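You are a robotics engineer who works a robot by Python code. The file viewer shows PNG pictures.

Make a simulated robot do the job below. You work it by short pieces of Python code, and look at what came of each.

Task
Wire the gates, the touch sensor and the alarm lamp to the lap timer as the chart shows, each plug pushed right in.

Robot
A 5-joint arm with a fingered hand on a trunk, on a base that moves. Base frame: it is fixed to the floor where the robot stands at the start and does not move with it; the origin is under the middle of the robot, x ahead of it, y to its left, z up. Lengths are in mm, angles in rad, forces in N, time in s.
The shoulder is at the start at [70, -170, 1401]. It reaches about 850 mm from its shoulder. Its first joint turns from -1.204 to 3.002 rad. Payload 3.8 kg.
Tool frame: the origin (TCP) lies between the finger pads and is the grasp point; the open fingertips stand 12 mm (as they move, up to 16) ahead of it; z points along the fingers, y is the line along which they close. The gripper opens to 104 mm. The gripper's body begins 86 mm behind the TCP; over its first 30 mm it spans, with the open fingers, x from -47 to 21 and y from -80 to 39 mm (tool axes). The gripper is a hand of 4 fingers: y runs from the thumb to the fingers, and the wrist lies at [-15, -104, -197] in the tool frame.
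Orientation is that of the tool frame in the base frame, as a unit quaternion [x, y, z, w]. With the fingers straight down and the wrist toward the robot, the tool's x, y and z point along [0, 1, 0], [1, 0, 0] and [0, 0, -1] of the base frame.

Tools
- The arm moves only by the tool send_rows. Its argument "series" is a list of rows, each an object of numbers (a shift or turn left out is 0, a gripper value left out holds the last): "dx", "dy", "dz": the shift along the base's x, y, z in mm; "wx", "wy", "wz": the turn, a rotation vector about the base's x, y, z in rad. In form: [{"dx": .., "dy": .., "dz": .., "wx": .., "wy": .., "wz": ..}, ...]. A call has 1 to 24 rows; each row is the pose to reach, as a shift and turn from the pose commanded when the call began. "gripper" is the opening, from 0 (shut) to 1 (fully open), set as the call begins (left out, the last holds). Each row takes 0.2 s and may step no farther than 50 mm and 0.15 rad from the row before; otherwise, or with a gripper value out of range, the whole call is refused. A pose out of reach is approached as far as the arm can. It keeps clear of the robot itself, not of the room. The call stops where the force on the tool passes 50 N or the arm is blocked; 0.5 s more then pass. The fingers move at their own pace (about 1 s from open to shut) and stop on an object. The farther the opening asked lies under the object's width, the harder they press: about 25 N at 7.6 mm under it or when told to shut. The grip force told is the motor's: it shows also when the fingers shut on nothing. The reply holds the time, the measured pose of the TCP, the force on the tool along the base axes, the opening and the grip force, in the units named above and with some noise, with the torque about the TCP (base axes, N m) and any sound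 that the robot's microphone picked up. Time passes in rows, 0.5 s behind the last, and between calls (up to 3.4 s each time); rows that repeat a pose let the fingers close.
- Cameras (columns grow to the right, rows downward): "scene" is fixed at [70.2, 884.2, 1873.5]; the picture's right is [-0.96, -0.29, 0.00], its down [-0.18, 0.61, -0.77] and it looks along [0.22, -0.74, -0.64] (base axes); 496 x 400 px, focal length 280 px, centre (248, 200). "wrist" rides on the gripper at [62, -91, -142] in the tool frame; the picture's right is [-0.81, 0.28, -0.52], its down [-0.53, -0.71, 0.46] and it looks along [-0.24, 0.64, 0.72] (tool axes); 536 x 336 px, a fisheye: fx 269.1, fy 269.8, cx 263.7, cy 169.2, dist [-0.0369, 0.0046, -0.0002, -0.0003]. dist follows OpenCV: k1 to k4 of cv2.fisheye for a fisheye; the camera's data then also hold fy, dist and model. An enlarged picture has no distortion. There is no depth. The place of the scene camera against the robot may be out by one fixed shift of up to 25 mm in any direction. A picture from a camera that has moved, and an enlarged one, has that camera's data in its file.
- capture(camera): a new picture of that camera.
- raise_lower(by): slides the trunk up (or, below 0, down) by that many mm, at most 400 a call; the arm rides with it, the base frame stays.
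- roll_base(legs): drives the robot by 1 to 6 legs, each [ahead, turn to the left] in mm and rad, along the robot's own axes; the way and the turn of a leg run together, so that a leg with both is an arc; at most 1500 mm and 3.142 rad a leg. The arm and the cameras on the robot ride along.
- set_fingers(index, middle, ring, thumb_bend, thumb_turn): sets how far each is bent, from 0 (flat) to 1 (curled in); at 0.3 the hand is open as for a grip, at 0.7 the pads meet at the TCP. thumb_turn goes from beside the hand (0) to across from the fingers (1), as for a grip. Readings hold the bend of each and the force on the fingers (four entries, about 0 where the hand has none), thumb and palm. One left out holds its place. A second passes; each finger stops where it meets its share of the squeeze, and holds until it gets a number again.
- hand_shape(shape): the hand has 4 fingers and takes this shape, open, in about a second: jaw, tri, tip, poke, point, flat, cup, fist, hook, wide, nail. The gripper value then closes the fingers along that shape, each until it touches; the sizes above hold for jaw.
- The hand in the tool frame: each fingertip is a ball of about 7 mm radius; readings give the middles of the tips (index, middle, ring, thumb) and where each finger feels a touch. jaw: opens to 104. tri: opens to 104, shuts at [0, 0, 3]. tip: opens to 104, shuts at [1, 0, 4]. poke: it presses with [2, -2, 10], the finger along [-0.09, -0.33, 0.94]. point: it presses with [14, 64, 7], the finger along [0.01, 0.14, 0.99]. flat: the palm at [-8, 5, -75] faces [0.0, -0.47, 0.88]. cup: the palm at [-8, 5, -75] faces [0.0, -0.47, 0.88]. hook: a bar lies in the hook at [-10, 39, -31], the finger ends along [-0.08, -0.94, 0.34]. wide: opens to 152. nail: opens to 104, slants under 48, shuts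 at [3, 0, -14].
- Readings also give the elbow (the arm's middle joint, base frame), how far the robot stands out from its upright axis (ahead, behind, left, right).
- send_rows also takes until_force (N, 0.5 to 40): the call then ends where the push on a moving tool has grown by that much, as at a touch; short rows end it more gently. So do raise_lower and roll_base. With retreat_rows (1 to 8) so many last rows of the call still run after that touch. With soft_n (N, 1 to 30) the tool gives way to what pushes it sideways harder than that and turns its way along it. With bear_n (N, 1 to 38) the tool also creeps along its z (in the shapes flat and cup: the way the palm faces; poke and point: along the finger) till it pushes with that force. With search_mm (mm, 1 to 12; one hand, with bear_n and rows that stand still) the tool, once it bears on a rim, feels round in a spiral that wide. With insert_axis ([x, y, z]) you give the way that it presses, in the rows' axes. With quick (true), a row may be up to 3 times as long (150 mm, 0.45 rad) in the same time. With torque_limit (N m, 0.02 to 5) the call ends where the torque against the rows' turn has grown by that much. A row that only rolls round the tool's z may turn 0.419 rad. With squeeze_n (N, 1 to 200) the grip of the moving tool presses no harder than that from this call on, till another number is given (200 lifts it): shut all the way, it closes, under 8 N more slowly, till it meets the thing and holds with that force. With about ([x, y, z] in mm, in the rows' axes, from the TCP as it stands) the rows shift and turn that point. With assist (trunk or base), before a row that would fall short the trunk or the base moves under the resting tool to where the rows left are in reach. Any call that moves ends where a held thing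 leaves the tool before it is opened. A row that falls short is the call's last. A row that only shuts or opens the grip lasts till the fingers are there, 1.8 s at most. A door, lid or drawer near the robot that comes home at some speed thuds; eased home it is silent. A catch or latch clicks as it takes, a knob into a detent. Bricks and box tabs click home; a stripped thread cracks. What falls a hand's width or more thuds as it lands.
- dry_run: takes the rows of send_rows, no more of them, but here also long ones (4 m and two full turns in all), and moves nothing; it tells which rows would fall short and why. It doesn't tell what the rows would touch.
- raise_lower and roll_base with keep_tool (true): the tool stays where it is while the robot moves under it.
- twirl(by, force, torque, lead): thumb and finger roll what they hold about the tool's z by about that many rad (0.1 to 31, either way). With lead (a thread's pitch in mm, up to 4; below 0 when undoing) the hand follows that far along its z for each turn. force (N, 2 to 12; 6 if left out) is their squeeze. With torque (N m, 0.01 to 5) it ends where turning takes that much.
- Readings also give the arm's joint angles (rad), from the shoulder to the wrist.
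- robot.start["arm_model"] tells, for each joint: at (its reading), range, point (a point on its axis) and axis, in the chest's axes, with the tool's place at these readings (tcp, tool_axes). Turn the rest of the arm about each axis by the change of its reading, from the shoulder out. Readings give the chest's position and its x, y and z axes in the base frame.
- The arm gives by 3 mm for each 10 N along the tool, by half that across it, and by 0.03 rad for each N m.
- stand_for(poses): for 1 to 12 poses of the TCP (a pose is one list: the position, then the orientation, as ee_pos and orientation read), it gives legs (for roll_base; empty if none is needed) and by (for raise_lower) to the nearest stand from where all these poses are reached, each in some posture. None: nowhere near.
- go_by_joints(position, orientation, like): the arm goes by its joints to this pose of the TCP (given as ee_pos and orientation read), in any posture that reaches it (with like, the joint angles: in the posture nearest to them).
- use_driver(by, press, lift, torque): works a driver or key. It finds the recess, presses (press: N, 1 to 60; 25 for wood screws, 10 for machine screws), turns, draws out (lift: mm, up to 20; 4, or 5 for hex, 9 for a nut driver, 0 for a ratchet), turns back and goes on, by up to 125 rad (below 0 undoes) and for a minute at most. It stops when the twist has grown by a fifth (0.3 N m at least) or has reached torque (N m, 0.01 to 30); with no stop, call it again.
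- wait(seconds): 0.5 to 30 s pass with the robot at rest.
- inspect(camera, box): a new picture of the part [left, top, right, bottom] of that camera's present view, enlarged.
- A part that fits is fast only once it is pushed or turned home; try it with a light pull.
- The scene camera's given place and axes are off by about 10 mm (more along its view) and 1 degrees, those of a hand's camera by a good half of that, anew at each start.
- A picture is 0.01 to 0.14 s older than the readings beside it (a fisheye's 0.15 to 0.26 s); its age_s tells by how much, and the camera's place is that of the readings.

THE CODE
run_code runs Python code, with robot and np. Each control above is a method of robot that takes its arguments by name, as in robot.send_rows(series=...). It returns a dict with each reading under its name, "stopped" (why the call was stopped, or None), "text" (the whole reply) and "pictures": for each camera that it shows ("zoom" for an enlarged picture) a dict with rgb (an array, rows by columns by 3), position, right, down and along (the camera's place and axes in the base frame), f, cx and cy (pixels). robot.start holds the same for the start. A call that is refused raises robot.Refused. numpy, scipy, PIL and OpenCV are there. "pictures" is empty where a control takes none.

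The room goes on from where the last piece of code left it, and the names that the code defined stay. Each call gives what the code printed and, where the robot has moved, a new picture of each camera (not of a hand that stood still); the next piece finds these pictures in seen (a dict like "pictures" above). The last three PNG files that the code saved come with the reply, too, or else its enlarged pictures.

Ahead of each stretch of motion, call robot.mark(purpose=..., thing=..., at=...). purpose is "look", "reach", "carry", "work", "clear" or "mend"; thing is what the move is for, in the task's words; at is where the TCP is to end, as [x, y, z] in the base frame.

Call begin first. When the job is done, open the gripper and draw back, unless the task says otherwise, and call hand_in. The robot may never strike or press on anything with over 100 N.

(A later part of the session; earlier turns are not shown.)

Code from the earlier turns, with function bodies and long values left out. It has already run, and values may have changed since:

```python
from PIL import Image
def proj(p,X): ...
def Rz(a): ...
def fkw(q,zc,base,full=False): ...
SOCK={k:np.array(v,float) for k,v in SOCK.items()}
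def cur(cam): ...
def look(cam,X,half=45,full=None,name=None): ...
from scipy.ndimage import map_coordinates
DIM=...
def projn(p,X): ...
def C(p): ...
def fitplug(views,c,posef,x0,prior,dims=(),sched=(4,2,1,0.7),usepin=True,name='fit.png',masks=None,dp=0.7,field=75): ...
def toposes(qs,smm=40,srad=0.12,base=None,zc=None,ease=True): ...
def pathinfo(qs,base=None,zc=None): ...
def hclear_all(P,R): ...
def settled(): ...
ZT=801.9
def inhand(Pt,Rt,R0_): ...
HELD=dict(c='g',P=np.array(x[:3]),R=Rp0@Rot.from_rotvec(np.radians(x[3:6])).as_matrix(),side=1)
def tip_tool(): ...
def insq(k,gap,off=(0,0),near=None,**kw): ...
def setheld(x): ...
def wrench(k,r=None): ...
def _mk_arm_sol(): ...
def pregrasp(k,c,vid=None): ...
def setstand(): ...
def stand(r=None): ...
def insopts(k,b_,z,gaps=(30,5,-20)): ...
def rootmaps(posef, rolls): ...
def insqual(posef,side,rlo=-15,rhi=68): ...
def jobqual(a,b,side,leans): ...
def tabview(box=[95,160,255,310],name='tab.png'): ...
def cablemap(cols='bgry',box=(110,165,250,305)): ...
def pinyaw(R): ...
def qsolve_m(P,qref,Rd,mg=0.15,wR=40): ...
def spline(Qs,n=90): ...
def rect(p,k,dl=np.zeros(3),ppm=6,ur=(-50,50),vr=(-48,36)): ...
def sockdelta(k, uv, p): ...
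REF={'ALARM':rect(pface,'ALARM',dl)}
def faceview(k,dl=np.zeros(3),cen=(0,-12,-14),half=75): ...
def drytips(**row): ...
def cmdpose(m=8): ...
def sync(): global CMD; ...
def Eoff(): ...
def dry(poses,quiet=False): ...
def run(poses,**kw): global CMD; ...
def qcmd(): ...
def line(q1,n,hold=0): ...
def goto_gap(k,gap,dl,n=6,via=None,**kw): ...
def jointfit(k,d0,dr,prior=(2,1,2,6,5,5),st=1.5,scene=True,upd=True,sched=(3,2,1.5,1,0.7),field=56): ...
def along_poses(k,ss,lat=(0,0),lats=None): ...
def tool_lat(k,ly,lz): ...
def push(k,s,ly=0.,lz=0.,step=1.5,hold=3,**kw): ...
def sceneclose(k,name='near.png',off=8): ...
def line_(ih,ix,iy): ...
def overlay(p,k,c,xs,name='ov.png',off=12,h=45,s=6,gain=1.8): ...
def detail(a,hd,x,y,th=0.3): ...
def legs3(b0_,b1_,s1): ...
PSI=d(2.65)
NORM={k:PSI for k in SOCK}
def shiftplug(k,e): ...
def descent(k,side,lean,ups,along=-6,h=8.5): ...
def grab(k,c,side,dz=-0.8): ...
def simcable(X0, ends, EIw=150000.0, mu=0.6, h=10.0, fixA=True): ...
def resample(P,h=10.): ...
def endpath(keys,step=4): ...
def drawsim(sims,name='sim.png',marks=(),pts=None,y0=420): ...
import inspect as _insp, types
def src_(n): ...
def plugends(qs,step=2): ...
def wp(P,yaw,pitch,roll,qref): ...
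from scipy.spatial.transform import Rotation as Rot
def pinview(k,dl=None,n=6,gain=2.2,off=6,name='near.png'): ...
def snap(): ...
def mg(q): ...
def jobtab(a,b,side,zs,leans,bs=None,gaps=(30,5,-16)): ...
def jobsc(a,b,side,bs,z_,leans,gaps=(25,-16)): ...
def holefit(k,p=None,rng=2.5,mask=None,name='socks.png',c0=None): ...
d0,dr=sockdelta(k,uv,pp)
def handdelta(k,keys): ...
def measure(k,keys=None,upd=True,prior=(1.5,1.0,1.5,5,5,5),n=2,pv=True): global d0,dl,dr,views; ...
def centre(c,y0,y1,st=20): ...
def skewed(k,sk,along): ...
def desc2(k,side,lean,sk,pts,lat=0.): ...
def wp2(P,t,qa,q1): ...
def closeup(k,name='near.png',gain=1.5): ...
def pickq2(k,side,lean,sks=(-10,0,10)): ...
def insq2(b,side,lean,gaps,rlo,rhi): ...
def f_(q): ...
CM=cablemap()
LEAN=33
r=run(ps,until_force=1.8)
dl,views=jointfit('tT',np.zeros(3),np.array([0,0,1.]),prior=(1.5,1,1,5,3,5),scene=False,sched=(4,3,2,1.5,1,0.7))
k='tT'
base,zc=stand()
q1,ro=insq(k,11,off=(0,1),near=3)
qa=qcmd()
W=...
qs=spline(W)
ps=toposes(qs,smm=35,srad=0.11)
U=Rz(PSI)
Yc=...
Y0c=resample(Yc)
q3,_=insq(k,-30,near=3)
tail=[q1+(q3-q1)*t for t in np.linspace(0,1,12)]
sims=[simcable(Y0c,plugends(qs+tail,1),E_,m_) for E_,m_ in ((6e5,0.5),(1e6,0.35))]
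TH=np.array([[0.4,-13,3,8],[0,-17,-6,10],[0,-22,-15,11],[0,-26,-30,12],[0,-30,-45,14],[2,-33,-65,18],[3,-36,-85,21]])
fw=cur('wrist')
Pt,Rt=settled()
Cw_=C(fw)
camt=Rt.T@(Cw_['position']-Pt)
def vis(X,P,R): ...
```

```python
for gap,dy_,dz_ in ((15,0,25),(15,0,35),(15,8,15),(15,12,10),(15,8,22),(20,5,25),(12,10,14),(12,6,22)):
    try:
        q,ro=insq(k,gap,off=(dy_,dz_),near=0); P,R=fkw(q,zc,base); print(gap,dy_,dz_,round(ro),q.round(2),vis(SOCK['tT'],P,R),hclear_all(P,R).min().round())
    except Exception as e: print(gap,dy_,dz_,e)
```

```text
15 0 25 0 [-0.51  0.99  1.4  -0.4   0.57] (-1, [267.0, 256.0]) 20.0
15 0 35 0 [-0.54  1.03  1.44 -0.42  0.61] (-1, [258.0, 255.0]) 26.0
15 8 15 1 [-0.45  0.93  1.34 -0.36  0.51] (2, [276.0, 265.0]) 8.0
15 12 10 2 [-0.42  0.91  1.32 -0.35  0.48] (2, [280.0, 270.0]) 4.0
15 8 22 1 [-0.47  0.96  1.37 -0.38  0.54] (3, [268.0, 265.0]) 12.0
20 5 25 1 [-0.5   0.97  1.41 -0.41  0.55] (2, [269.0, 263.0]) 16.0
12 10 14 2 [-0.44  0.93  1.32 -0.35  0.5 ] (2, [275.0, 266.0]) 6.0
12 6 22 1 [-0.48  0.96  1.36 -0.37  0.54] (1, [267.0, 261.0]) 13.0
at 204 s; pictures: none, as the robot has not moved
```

```python
q1,ro=insq(k,15,off=(11,20),near=2); P,R=fkw(q1,zc,base); print(ro,vis(SOCK['tT'],P,R),hclear_all(P,R).min())
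W=[qa,wp2([660,-280,838],0.02,qa,q1),wp2([685,-232,882],0.26,qa,q1),wp2([738,-152,888],0.68,qa,q1),q1]
qs=spline(W); pathinfo(qs); ps=toposes(qs,smm=35,srad=0.11); print(len(ps))
robot.mark(purpose='carry',thing='yellow lead plug to the timer TOUCH socket',at=ps[-1][0].round().tolist())
r=run(ps+[ps[-1]]*2); print(r['fingertips'],r['touch'],r['finger forces'])
measure(k,[k])
```

```text
1.7331919005204572 (4, [270.0, 268.0]) 8.027467330256663
clear [7, 33, 55, 71, 83, 89, 91, 89, 73, 57, 40, 25, 13, 8] margin [0.61 1.   0.67 0.23 1.59] maxstep 0.021
16
{'t': 208.0, 'stopped': None, 'ee_pos': [798.2, -104.7, 865.8], 'wrist_force': [-0.9, 0.4, -0.2], 'width': 9.1, 'grip_force': 11.2, 'joint angles': [-0.459, 0.949, 0.0, 1.356, 0.0, -0.372, 0.525], 'chest position': [189.7, -450.7, 1393.6]}
settled [ 797.39 -103.15  864.75] minus cmd [ 0.21  0.83 -0.85] [-0.06 -0.03 -0.02]
[[0.9, 11.2, 4.2], [-7.8, -1.6, -59.3], [-25.1, -4.2, -66.2], [1.4, -12.9, 2.4]] [[2.4, 6.3, 3.6], None, None, [0.5, -7.1, 3.2]] [10.4, 0.0, 0.0, 0.0, 10.3, 0.0]
tT hole off mm [-0.09  0.46] r 3.6796296296296296 score 35.5
delta [-0.14  0.42  0.06] rot [0. 0. 0.] sd ray 2.0 cost 0.0
fit [-2.91 -1.16  6.75 -1.8   0.4  -6.21 -0.57] sd [0.37 0.5  0.71 3.51 1.07 1.01 1.06] med 0.15 87
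delta [-0.6   0.23  0.32] tip rel [-15.52   7.03  19.04] yaw,pitch [-6.19 -0.67] held [-2.91 -1.16  6.75] [-0.84 -0.04  0.54] touch [[2.4, 6.3, 3.6], None, None, [0.5, -7.1, 3.2]]
fit [-2.97 -1.22  6.73 -1.24 -0.24 -0.25 -0.55] sd [0.35 0.49 0.7  3.45 1.01 1.02 1.05] med 0.14 89
delta [-0.59  0.23  0.32] tip rel [-15.49   6.78  19.27] yaw,pitch [-6.45 -0.44] held [-2.97 -1.22  6.73] [-0.84 -0.05  0.54] touch [[2.4, 6.3, 3.6], None, None, [0.5, -7.1, 3.2]]
[array([-25.5,  -4.6]), array([-12.8,  17.9]), array([ -5.1, -21.2])]
true [ 796.8  -102.92  865.07] true-cmd [-0.38  1.06 -0.53]
at 208 s; pictures: scene, wrist, socks.png, fit.png, near.png
```

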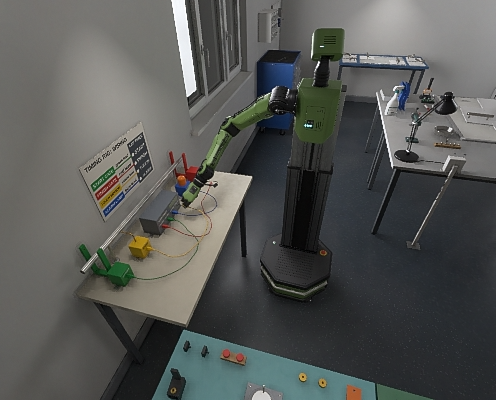

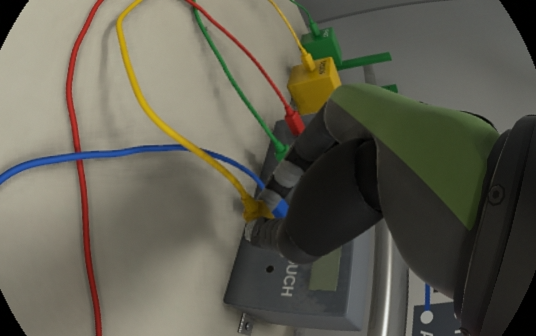

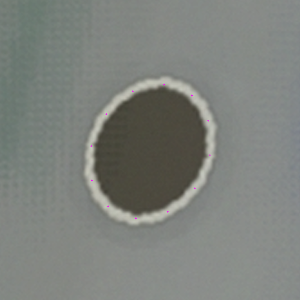

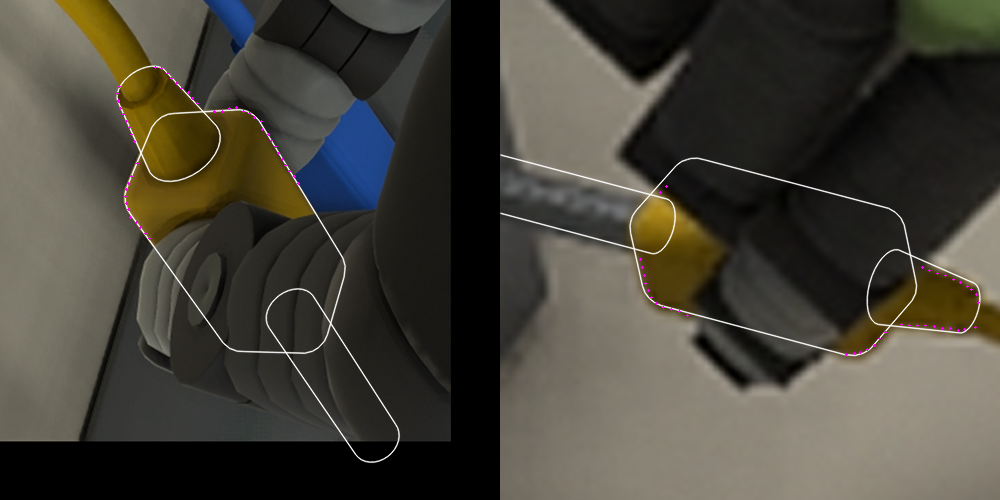

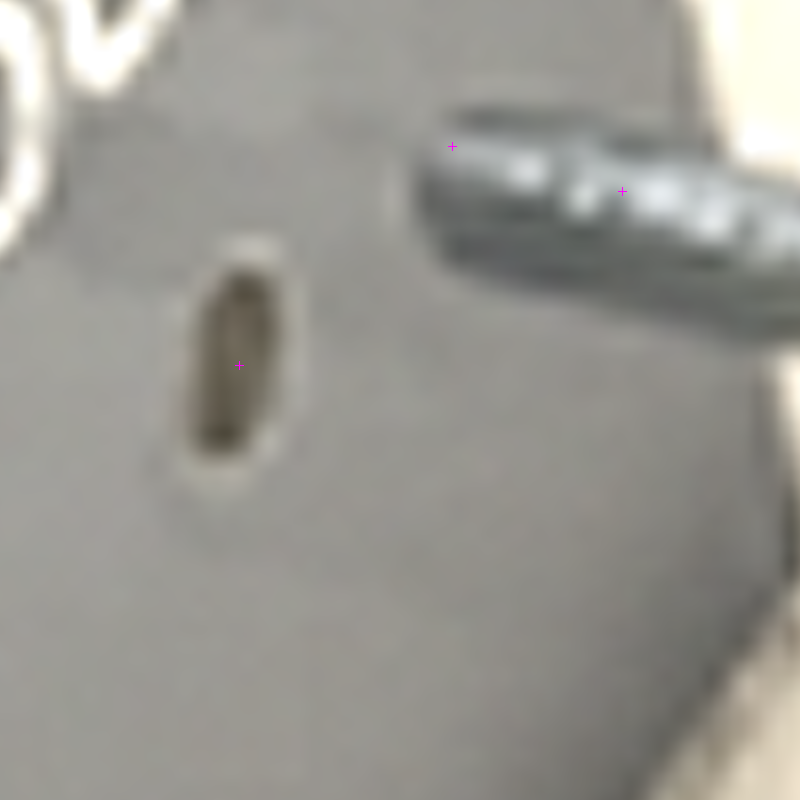

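```python
s_src=_insp.getsource(fitplug).replace("    return x[:nx],DD(x)","    global FITH; FITH=H\n    return x[:nx],DD(x)")
_fitplug_old=fitplug; exec(s_src)
def pinfit(k,dl,s0=3,s1=None,name='near.png'):
    # perpendicular offset of the pin's centre line in the scene picture, at two stations
    D=DIM[HELD['c']]; Pt,Rt=settled(); tip=Pt+Rt@tip_tool()+dl; a=Rt@HELD['R'][:,0]; s1=s1 or D['lp']-5
    X=tip-a*(s0+s1)/2; acc=[]
    for i in range(6): p=look('scene',X,20); acc.append(p['rgb'].astype(np.float32))
    G=np.mean(acc,0).mean(2); Cp=C(p); ss=np.linspace(s0,s1,16); c=projn(Cp,tip-np.outer(ss,a)); t=c[0]-c[-1]; t/=np.linalg.norm(t); n=np.array([t[1],-t[0]]); ppm=p['f']/((X-Cp['position'])@Cp['along']); rp=D['rp']*ppm
    def I(o): q=c+np.outer(o,n); return map_coordinates(G,[q[:,1],q[:,0]],order=1,mode='nearest')
    def sc(v):
        o=np.linspace(v[0],v[1],16); return (np.clip(I(o+rp+0.9)-I(o+rp-0.7),-3,12)+np.clip(I(o-rp-0.9)-I(o-rp+0.7),-3,12)).mean()
    gr=np.arange(-3,3.01,0.1)*ppm; best=max(((sc((u,u+w)),u,u+w) for u in gr for w in np.arange(-1,1.01,0.1)*ppm*(s1-s0)/20),key=lambda t:t[0])
    pts=np.array([c[0]+n*best[1],c[-1]+n*best[2]]); print('pin offsets mm',np.round(np.array(best[1:])/ppm,2),'score',round(best[0],1))
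    return Cp,pts,n,ppm,(s0,s1)
def refine(k,s0=3,s1=None):
    global dl
    Cp,pts,n,ppm,ss=pinfit(k,dl,s0,s1); Pt,Rt=settled(); f0=inhand(Pt,Rt,HELD['R']); D=DIM[HELD['c']]
    def h(x):
        P,R=f0(x); tip=P+R[:,0]*(D['la']+D['lp'])+dl+dr*x[6]; return (projn(Cp,tip-np.outer(ss,R[:,0]))-pts)@n/ppm
    x=np.r_[HELD['P'],0,0,0,0.]; r0=h(x); J=np.array([(h(x+np.eye(7)[i]*0.05)-r0)/0.05 for i in range(7)]).T; W=np.eye(2)/0.15**2
    x=x-np.linalg.solve(FITH+J.T@W@J,J.T@W@r0); setheld(x); dl=dl+dr*x[6]
    U=Rz(NORM[k]); a=U.T@Rt@HELD['R'][:,0]; print('refined: delta',dl,'tip rel',U.T@(Pt+Rt@tip_tool()+dl-SOCK[k]),'yaw,pitch',np.degrees([np.arctan2(a[1],a[0]),np.arcsin(a[2])]),'held',HELD['P'],HELD['R'][:,0],'left',h(x) if 0 else '')
    pinview(k,dl)
measure(k,[k],pv=False,n=1); refine(k,3,16)
REF[k]=rect(look('wrist',SOCK[k]+[0,-12,0],70),k,dl); Image.fromarray(np.clip(REF[k]*1.4,0,255).astype('uint8')).save('rect.png')
```

```text
tT hole off mm [-0.09  0.46] r 3.6796296296296296 score 35.5
delta [-0.14  0.42  0.06] rot [0. 0. 0.] sd ray 2.0 cost 0.0
fit [-2.96 -1.25  6.71 -0.34 -0.01 -0.12 -0.5 ] sd [0.36 0.5  0.71 3.6  1.03 1.03 1.06] med 0.16 87
delta [-0.55  0.25  0.29] tip rel [-15.48   6.67  19.25] yaw,pitch [-6.56 -0.44] held [-2.96 -1.25  6.71] [-0.84 -0.05  0.54] touch [[2.4, 6.3, 3.6], None, None, [0.5, -7.1, 3.2]]
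true [ 796.84 -102.9   865.04] true-cmd [-0.34  1.08 -0.56]
pin offsets mm [0.8  0.87] score 20.9
refined: delta [-0.44  0.29  0.23] tip rel [-15.3    7.3   18.57] yaw,pitch [-6.02 -1.  ] held [-2.87 -1.09  6.87] [-0.84 -0.04  0.55] left 
[array([-25.5,  -4.6]), array([-12.8,  17.9]), array([ -5.1, -21.2])]
at 208 s; pictures: fit.png, near.png, rect.png
```

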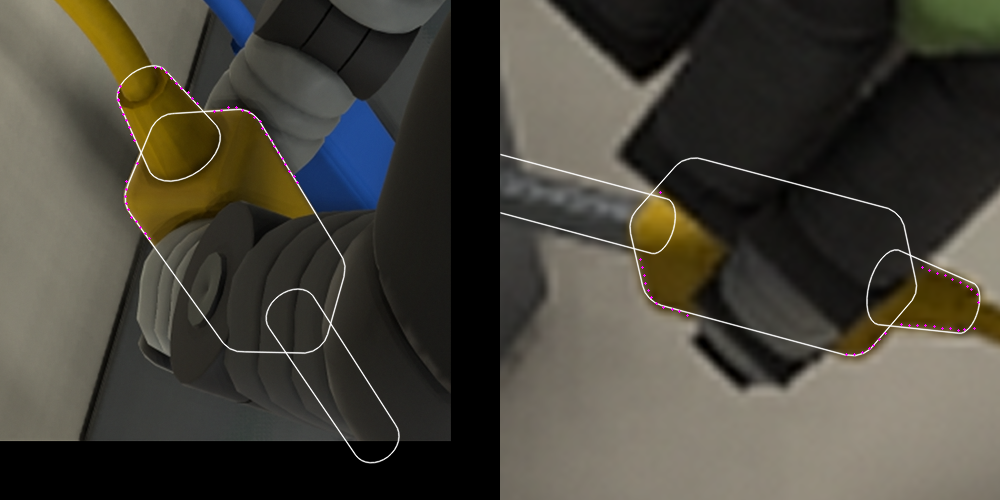

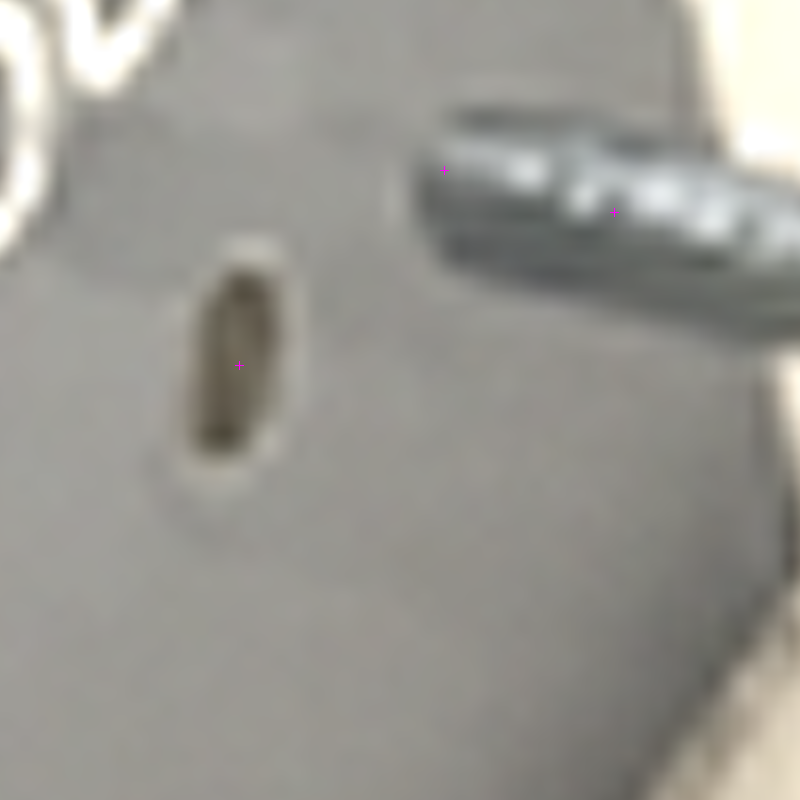

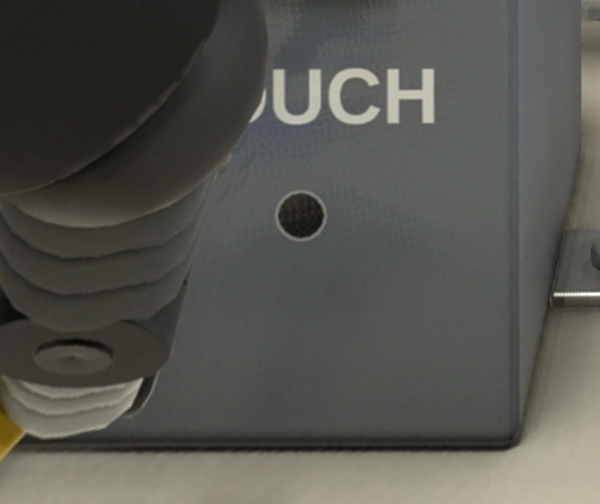

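```python
ps,q=goto_gap(k,3.5,dl,n=5,near=2); print(ps[-1][0]-CMD[0],np.degrees(Rot.from_matrix(ps[-1][1]@CMD[1].T).as_rotvec()),hclear_all(*ps[-1]).round())
r=run(ps+[ps[-1]]*2); print(r['fingertips'],r['touch'])
pf,imf=faceview(k,np.zeros(3),cen=(0,-22,-10),half=70)
pinview(k)
```

```text
[ 11.98 -12.14 -19.31] [ 0.3  -1.03  6.02] [  8.  20.  41.  60.  46.  65.  72.  81.  33.  25.  39.  38.  57.  70.  75.  75.  94. 124. 139. 106. 134.  17.  32.]
{'t': 209.5, 'stopped': None, 'ee_pos': [810.5, -115.6, 846.5], 'wrist_force': [-0.3, 0.0, -0.5], 'width': 9.1, 'grip_force': 10.9, 'joint angles': [-0.445, 0.918, 0.0, 1.22, 0.0, -0.173, 0.417], 'chest position': [189.6, -450.7, 1393.6]}
settled [ 809.81 -114.68  846.27] minus cmd [ 0.65  1.43 -0.02] [-0.05 -0.09 -0.1 ]
[[0.9, 11.2, 4.2], [-7.8, -1.6, -59.3], [-25.1, -4.2, -66.2], [1.4, -12.9, 2.4]] [[0.7, 6.3, 3.4], None, None, [1.4, -7.3, 2.9]]
[array([-25.5,  -4.6]), array([-12.8,  17.9]), array([ -5.1, -21.2])]
at 210 s; pictures: scene, wrist, rect.png, near.png
```

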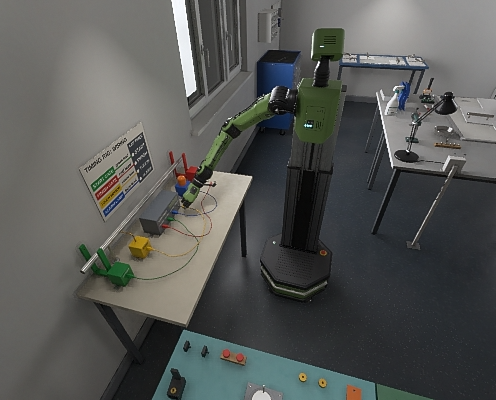

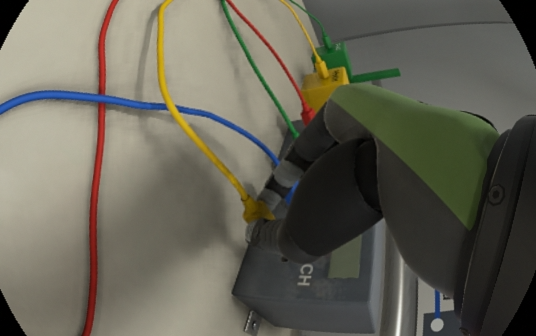

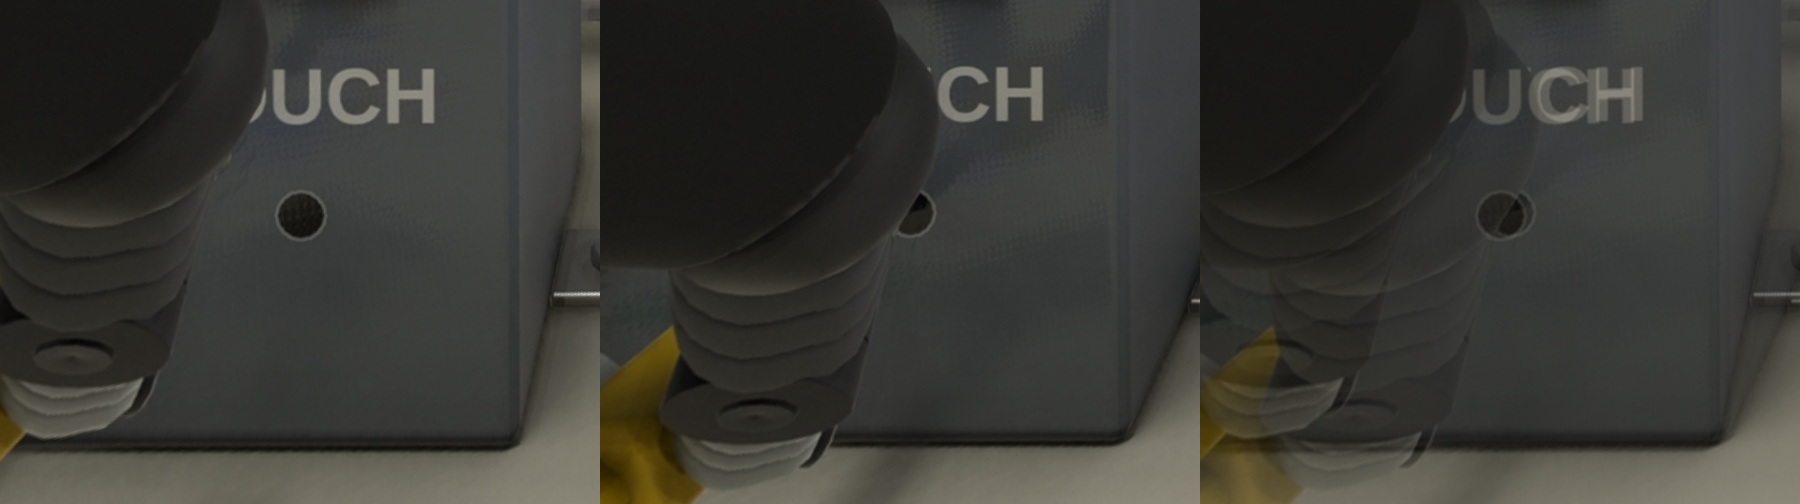

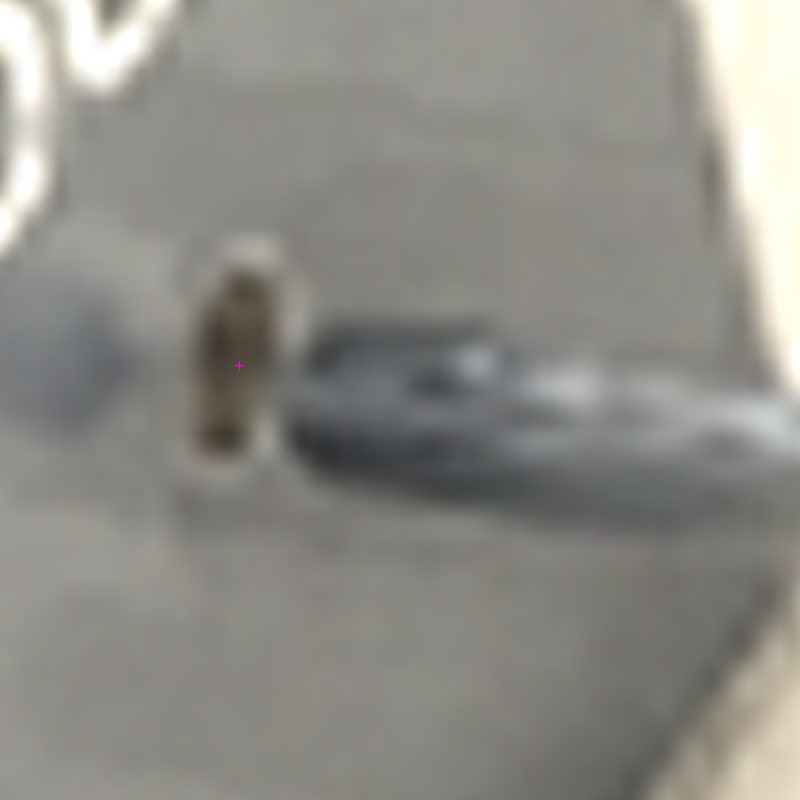

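```python
measure(k,[k],pv=False,n=2); refine(k,3,16)
pf,imf=faceview(k,dl,cen=(0,-22,-10),half=70)
```

```text
tT hole off mm [-0.1   1.91] r 3.4990486923040196 score 20.330411911010742
delta [-0.9   1.57  0.05] rot [ 0. -0. -0.] sd ray 2.0 cost 0.8
fit [-2.9  -1.43  6.58 -0.2   0.07  0.8  -0.68] sd [0.35 0.49 0.71 3.23 0.96 1.03 1.01] med 0.14 89
delta [-1.43  1.25  0.32] tip rel [-4.07  1.78  1.35] yaw,pitch [0.72 0.02] held [-2.9  -1.43  6.58] [-0.83 -0.03  0.55] touch [[0.7, 6.3, 3.4], None, None, [1.4, -7.3, 2.9]]
fit [-2.84 -1.55  6.4  -0.24  0.06  0.02 -0.46] sd [0.35 0.5  0.71 3.44 0.96 1.04 1.01] med 0.12 89
delta [-1.26  1.35  0.23] tip rel [-4.04  1.75  1.32] yaw,pitch [ 0.73 -0.04] held [-2.84 -1.55  6.4 ] [-0.83 -0.03  0.55] touch [[0.7, 6.3, 3.4], None, None, [1.4, -7.3, 2.9]]
true [ 808.55 -113.33  846.5 ] true-cmd [-0.61  2.79  0.21]
pin offsets mm [ 0.2  -0.45] score 13.0
refined: delta [-1.23  1.37  0.21] tip rel [-4.28  1.77  1.37] yaw,pitch [ 1.02 -0.24] held [-2.73 -1.76  6.05] [-0.83 -0.02  0.55] left 
[array([-25.5,  -4.6]), array([-12.8,  17.9]), array([ -5.1, -21.2])]
at 210 s; pictures: fit.png, near.png, rect.png
```

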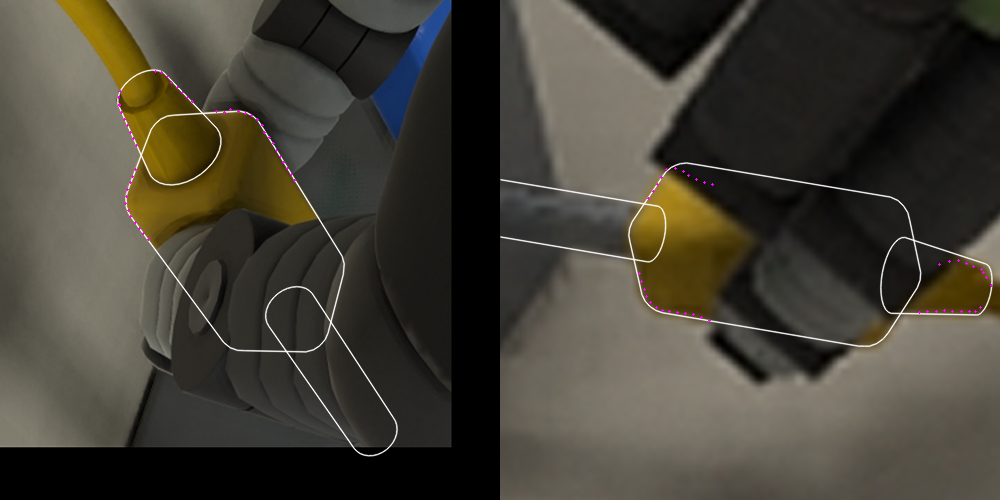

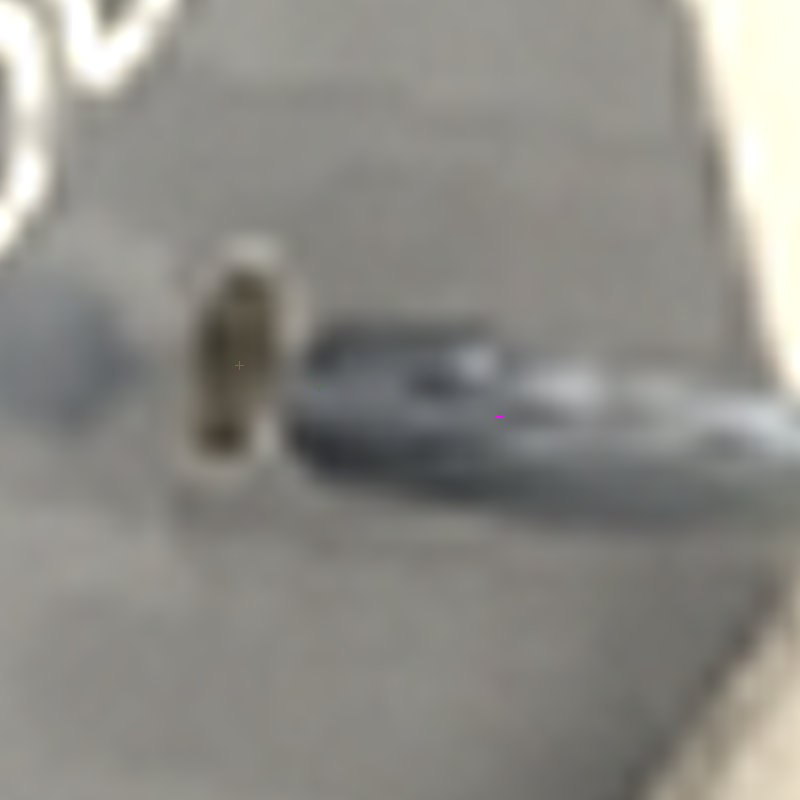

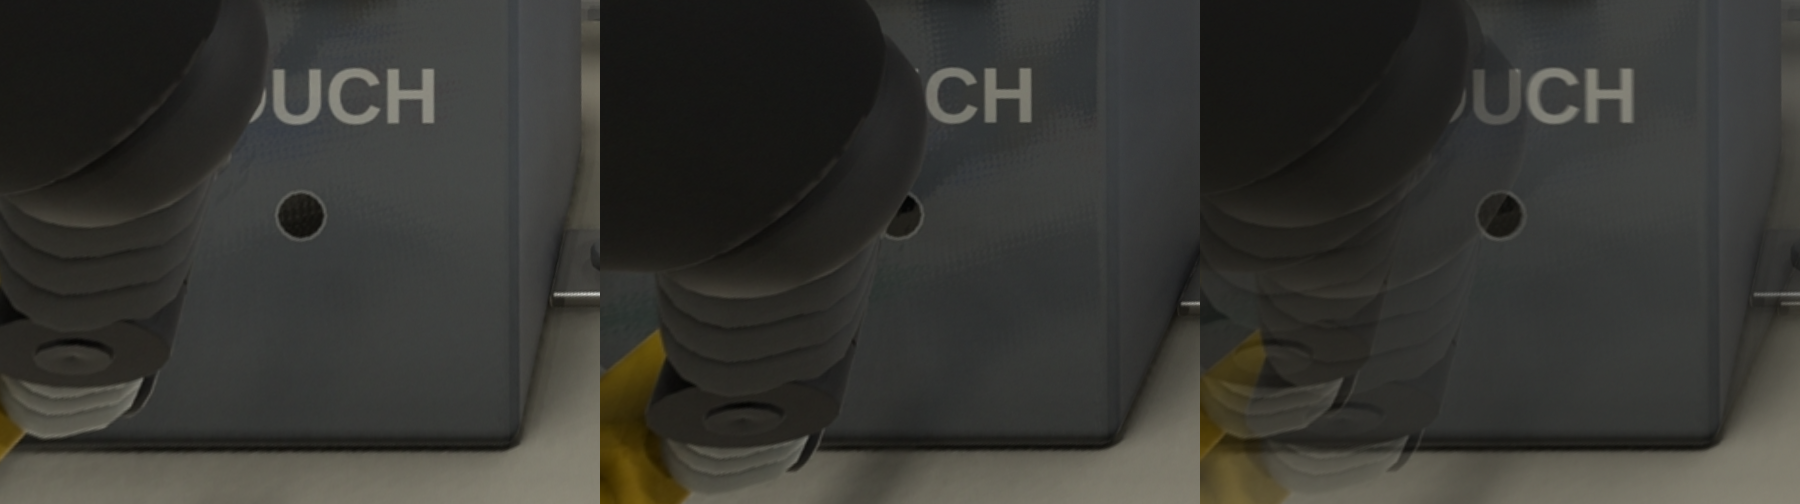

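```python
robot.mark(purpose='work',thing='push the yellow plug into the timer TOUCH socket',at=(CMD[0]+Rz(PSI)[:,0]*34).round().tolist())
ss=[0.8,1.9,3.1,4.4,5.8,7.5,9.8,12.5,15.5,18.5,21]; ps=along_poses(k,ss,lats=[np.array([-1.5,-0.8])*(0.6 if i==0 else 1) for i in range(len(ss))])
r=run(ps+[ps[-1]]*2,until_force=3.5); wrench(k)
pf,imf=faceview(k,np.zeros(3),cen=(0,-22,-10),half=70)
pinview(k)
```

```text
{'t': 212.4, 'stopped': "stopped in row 12: the force on the tool changed by as much as was asked; the commanded pose now lies on the row's line, as far along as the tool got", 'ee_pos': [826.0, -118.0, 846.2], 'wrist_force': [-1.0, 0.3, -0.3], 'width': 8.1, 'grip_force': 17.6, 'joint angles': [-0.422, 0.92, 0.0, 1.14, 0.0, -0.086, 0.426], 'chest position': [188.5, -450.0, 1394.4]}
SHORT/STOP
settled [ 825.07 -116.21  846.96] minus cmd [-1.08  1.22  0.55] [0. 0. 0.]
force on plug (n,ytool,ztool) [ 0.99 -0.33 -0.32] moment at pin Nmm [12. 35. 35.] tips [0.8, 9.8, 3.7] [1.7, -12.1, 1.8] ff 17.2 16.4
[array([-25.5,  -4.6]), array([-12.8,  17.9]), array([ -5.1, -21.2])]
at 212 s; pictures: scene, wrist, rect.png, near.png
```

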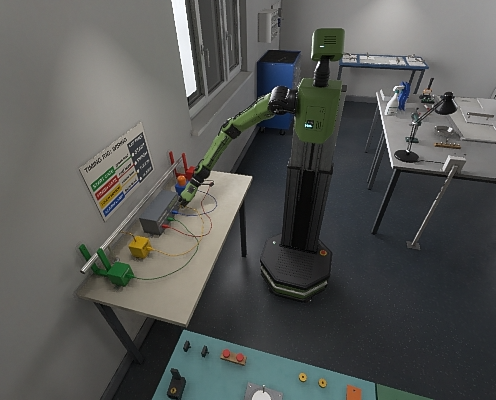

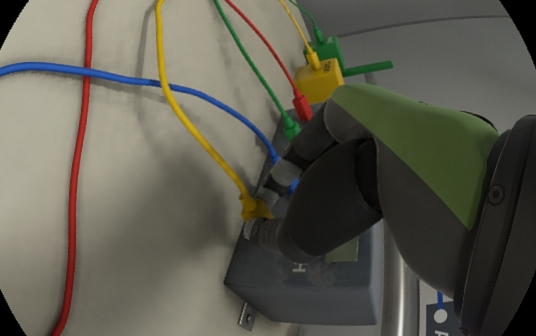

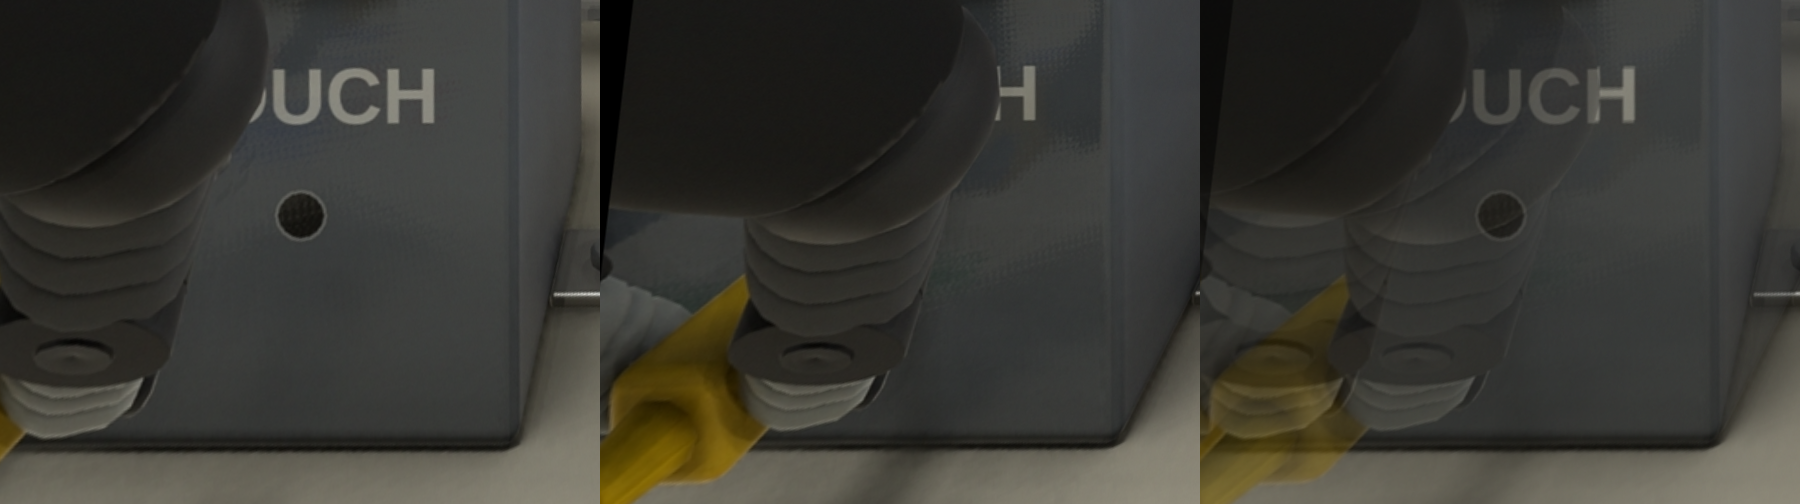

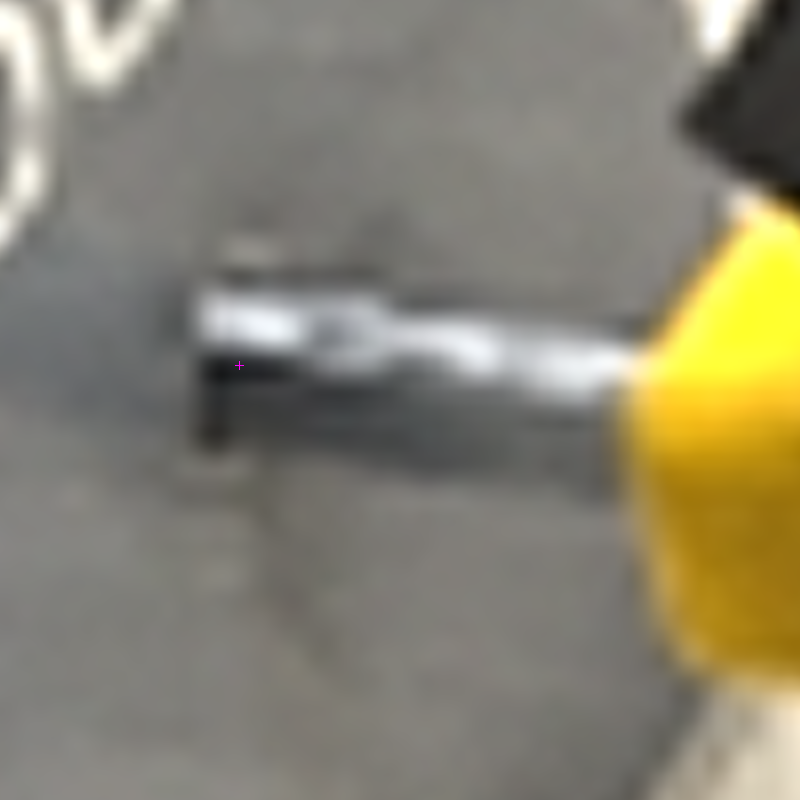

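```python
r=push(k,12,ly=-0.4,lz=0.3,step=2.0,hold=3)
pinview(k)
```

```text
{'t': 214.2, 'stopped': None, 'ee_pos': [832.8, -115.0, 847.8], 'wrist_force': [-8.9, 0.1, -0.7], 'width': 7.5, 'grip_force': 24.9, 'joint angles': [-0.396, 0.913, 0.0, 1.072, 0.0, -0.007, 0.424], 'chest position': [188.0, -450.9, 1394.8]}
settled [ 832.96 -114.45  845.52] minus cmd [-5.2   2.92 -0.6 ] [0.16 0.38 0.41]
force on plug (n,ytool,ztool) [ 8.89 -0.44 -0.75] moment at pin Nmm [32. 60.  4.] tips [0.8, 9.8, 3.7] [1.4, -11.0, 1.4] ff 26.1 25.5
mean force: [-8.72, -0.09, 0.04]
[array([-25.5,  -4.6]), array([-12.8,  17.9]), array([ -5.1, -21.2])]
at 214 s; pictures: scene, wrist, near.png
```

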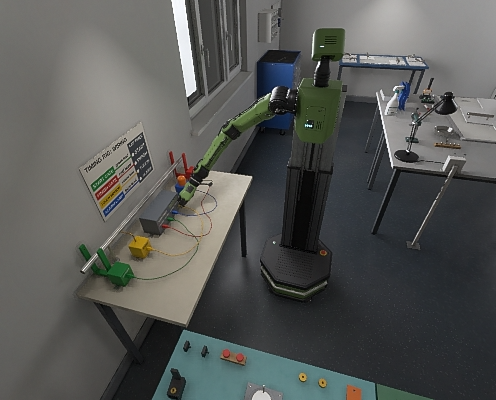

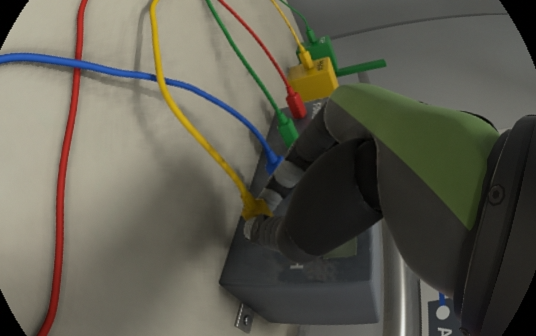

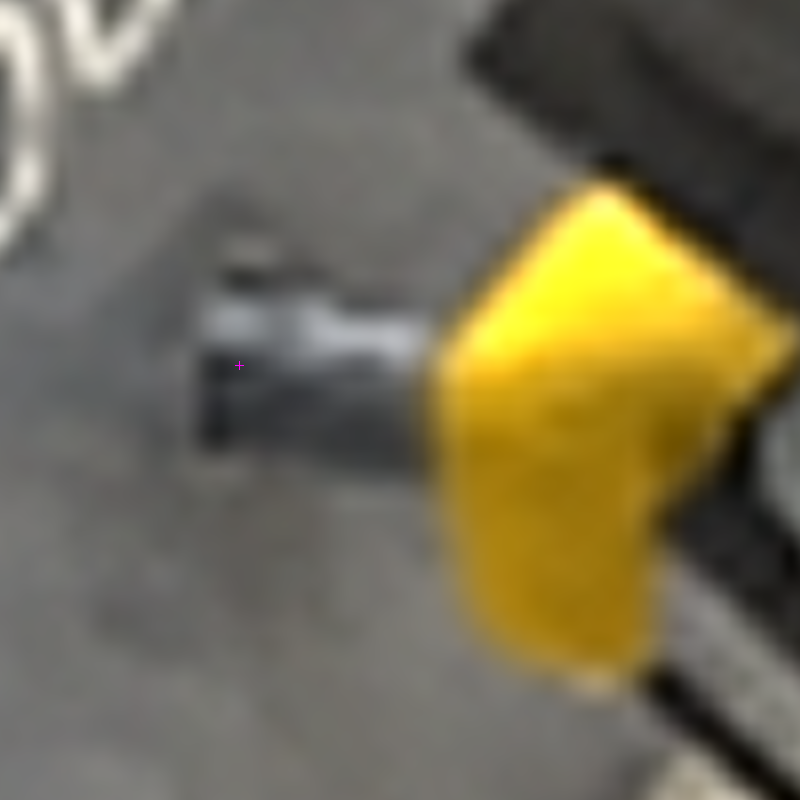

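```python
r=push(k,13.6,ly=-0.3,lz=0.3,step=1.7,hold=3)
pinview(k)
```

```text
{'t': 216.5, 'stopped': None, 'ee_pos': [844.8, -116.2, 846.5], 'wrist_force': [-15.2, -2.2, 0.3], 'width': 7.3, 'grip_force': 25.2, 'joint angles': [-0.353, 0.901, 0.0, 0.974, 0.0, 0.087, 0.412], 'chest position': [186.4, -450.9, 1393.9]}
settled [ 844.92 -114.2   847.09] minus cmd [-6.84  2.94  1.26] [0.22 0.16 0.47]
heard: snap
force on plug (n,ytool,ztool) [15.29  1.44  0.5 ] moment at pin Nmm [-19.  27.  45.] tips [0.8, 9.8, 3.7] [1.4, -11.0, 1.4] ff 25.0 26.1
mean force: [-14.99, -1.63, 0.63]
[array([-25.5,  -4.6]), array([-12.8,  17.9]), array([ -5.1, -21.2])]
at 217 s; pictures: scene, wrist, near.png
```

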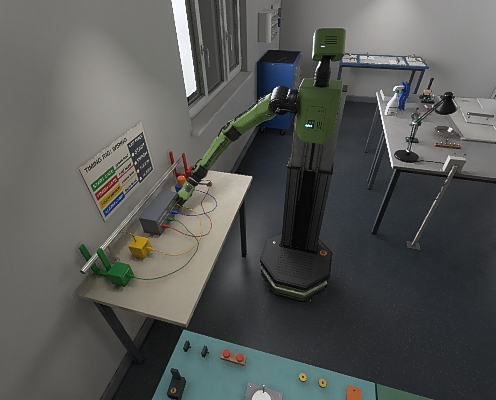

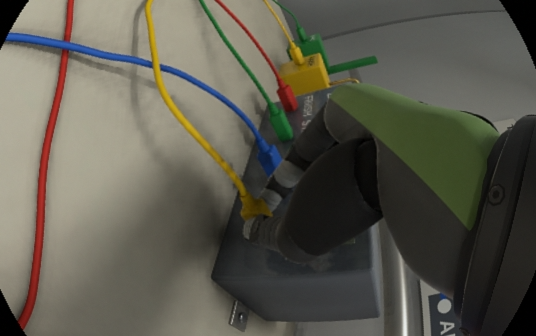

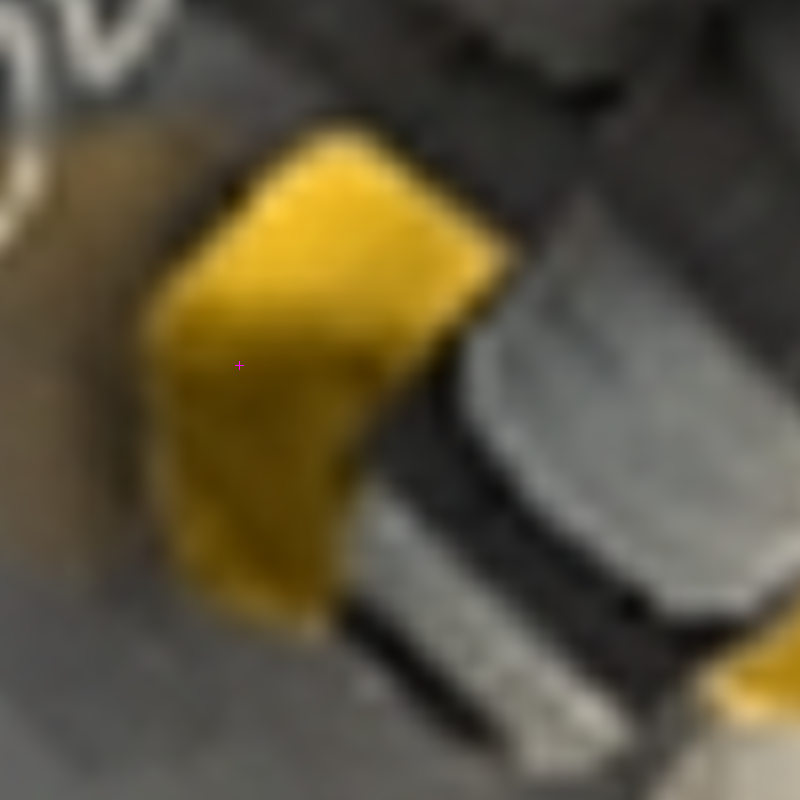

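```python
robot.mark(purpose='work',thing='light pull on the yellow plug in the timer TOUCH socket',at=(CMD[0]-Rz(PSI)[:,0]*11.5).round().tolist())
r=push(k,-11.5,ly=0.9,lz=0.0,step=2.9,hold=2)
pinview(k); tabview()
```

```text
{'t': 218.0, 'stopped': None, 'ee_pos': [843.4, -117.1, 845.1], 'wrist_force': [3.2, 1.6, -1.0], 'width': 7.0, 'grip_force': 25.1, 'joint angles': [-0.38, 0.911, 0.0, 1.037, 0.0, 0.012, 0.415], 'chest position': [189.9, -451.5, 1395.4]}
settled [ 842.59 -114.78  845.8 ] minus cmd [ 2.35  1.9  -0.11] [-0.04 -0.2   0.06]
force on plug (n,ytool,ztool) [-3.27 -1.35 -1.14] moment at pin Nmm [-37.  40. -62.] tips [0.7, 10.9, 4.7] [0.8, -10.7, 2.0] ff 22.5 20.6
mean force: [3.0, 1.96, -0.97]
[array([-25.5,  -4.6]), array([-12.8,  17.9]), array([ -5.1, -21.2])]
at 218 s; pictures: scene, wrist, near.png, tab.png
```

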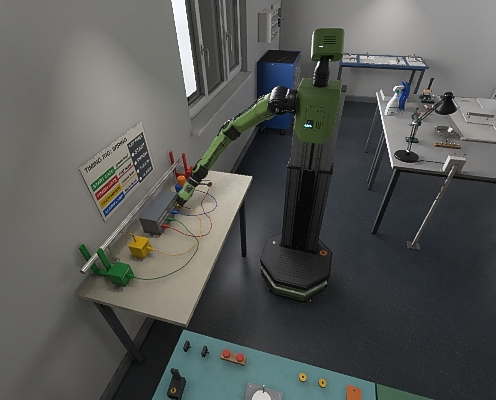

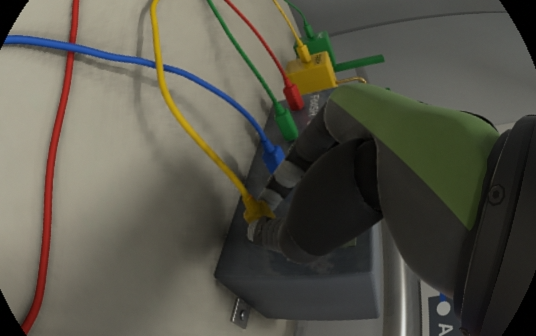

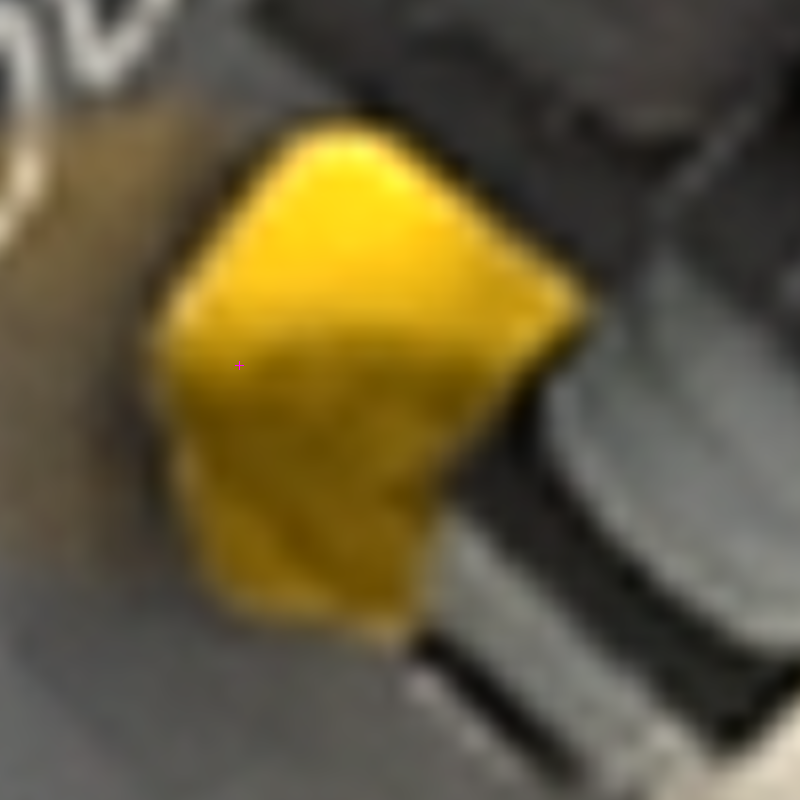

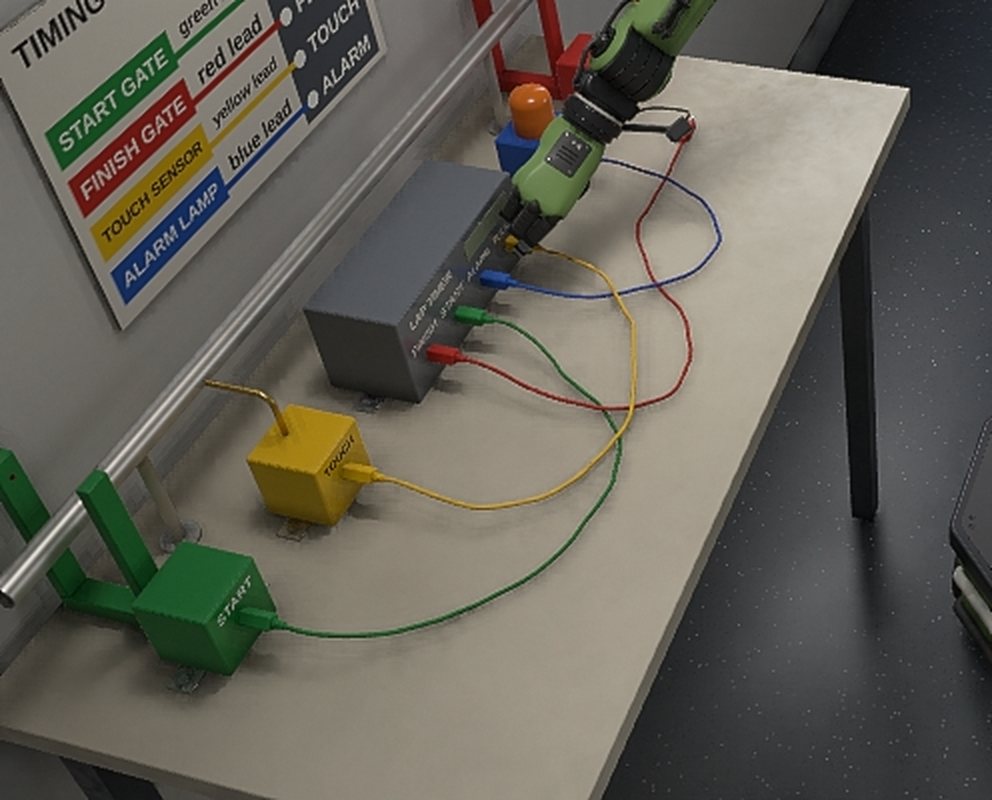

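```python
base,zc=stand()
jobtab('rR','FINISH',-1,(1440,1455,1470),(28,31,34,37),gaps=(15,2,-15))
l=tool_lat(k,0.6,0.4); ps=along_poses(k,[1.8,1.8,0,-4],lats=[l,l,l+[0,0.8],l+[0,3]])
P,R=ps[-1]; print([hclear_all(P+[0,0,z_],R).min().round() for z_ in range(0,80,10)])
```

```text
rR 1440 l28: pick 0 m0.54 ins -24/-23/-20 m0.17 | l31: pick -0 m0.58 ins -27/-26/-24 m0.17 | l34: pick -1 m0.62 ins -30/-29/-27 m0.19 | l37: pick -2 m0.66 ins -33/-32/-30 m0.21
rR 1455 l28: pick -1 m0.59 ins -22/-20/-17 m0.24 | l31: pick -2 m0.63 ins -25/-24/-21 m0.24 | l34: pick -3 m0.67 ins -29/-27/-25 m0.26 | l37: pick -4 m0.71 ins -32/-31/-29 m0.27
rR 1470 l28: pick -3 m0.65 ins -20/-18/-13 m0.32 | l31: pick -3 m0.69 ins -24/-22/-18 m0.31 | l34: pick -5 m0.73 ins -28/-26/-23 m0.32 | l37: pick -6 m0.77 ins -32/-30/-27 m0.34
[np.float64(11.0), np.float64(12.0), np.float64(12.0), np.float64(13.0), np.float64(16.0), np.float64(16.0), np.float64(16.0), np.float64(17.0)]
at 218 s; pictures: none, as the robot has not moved
```

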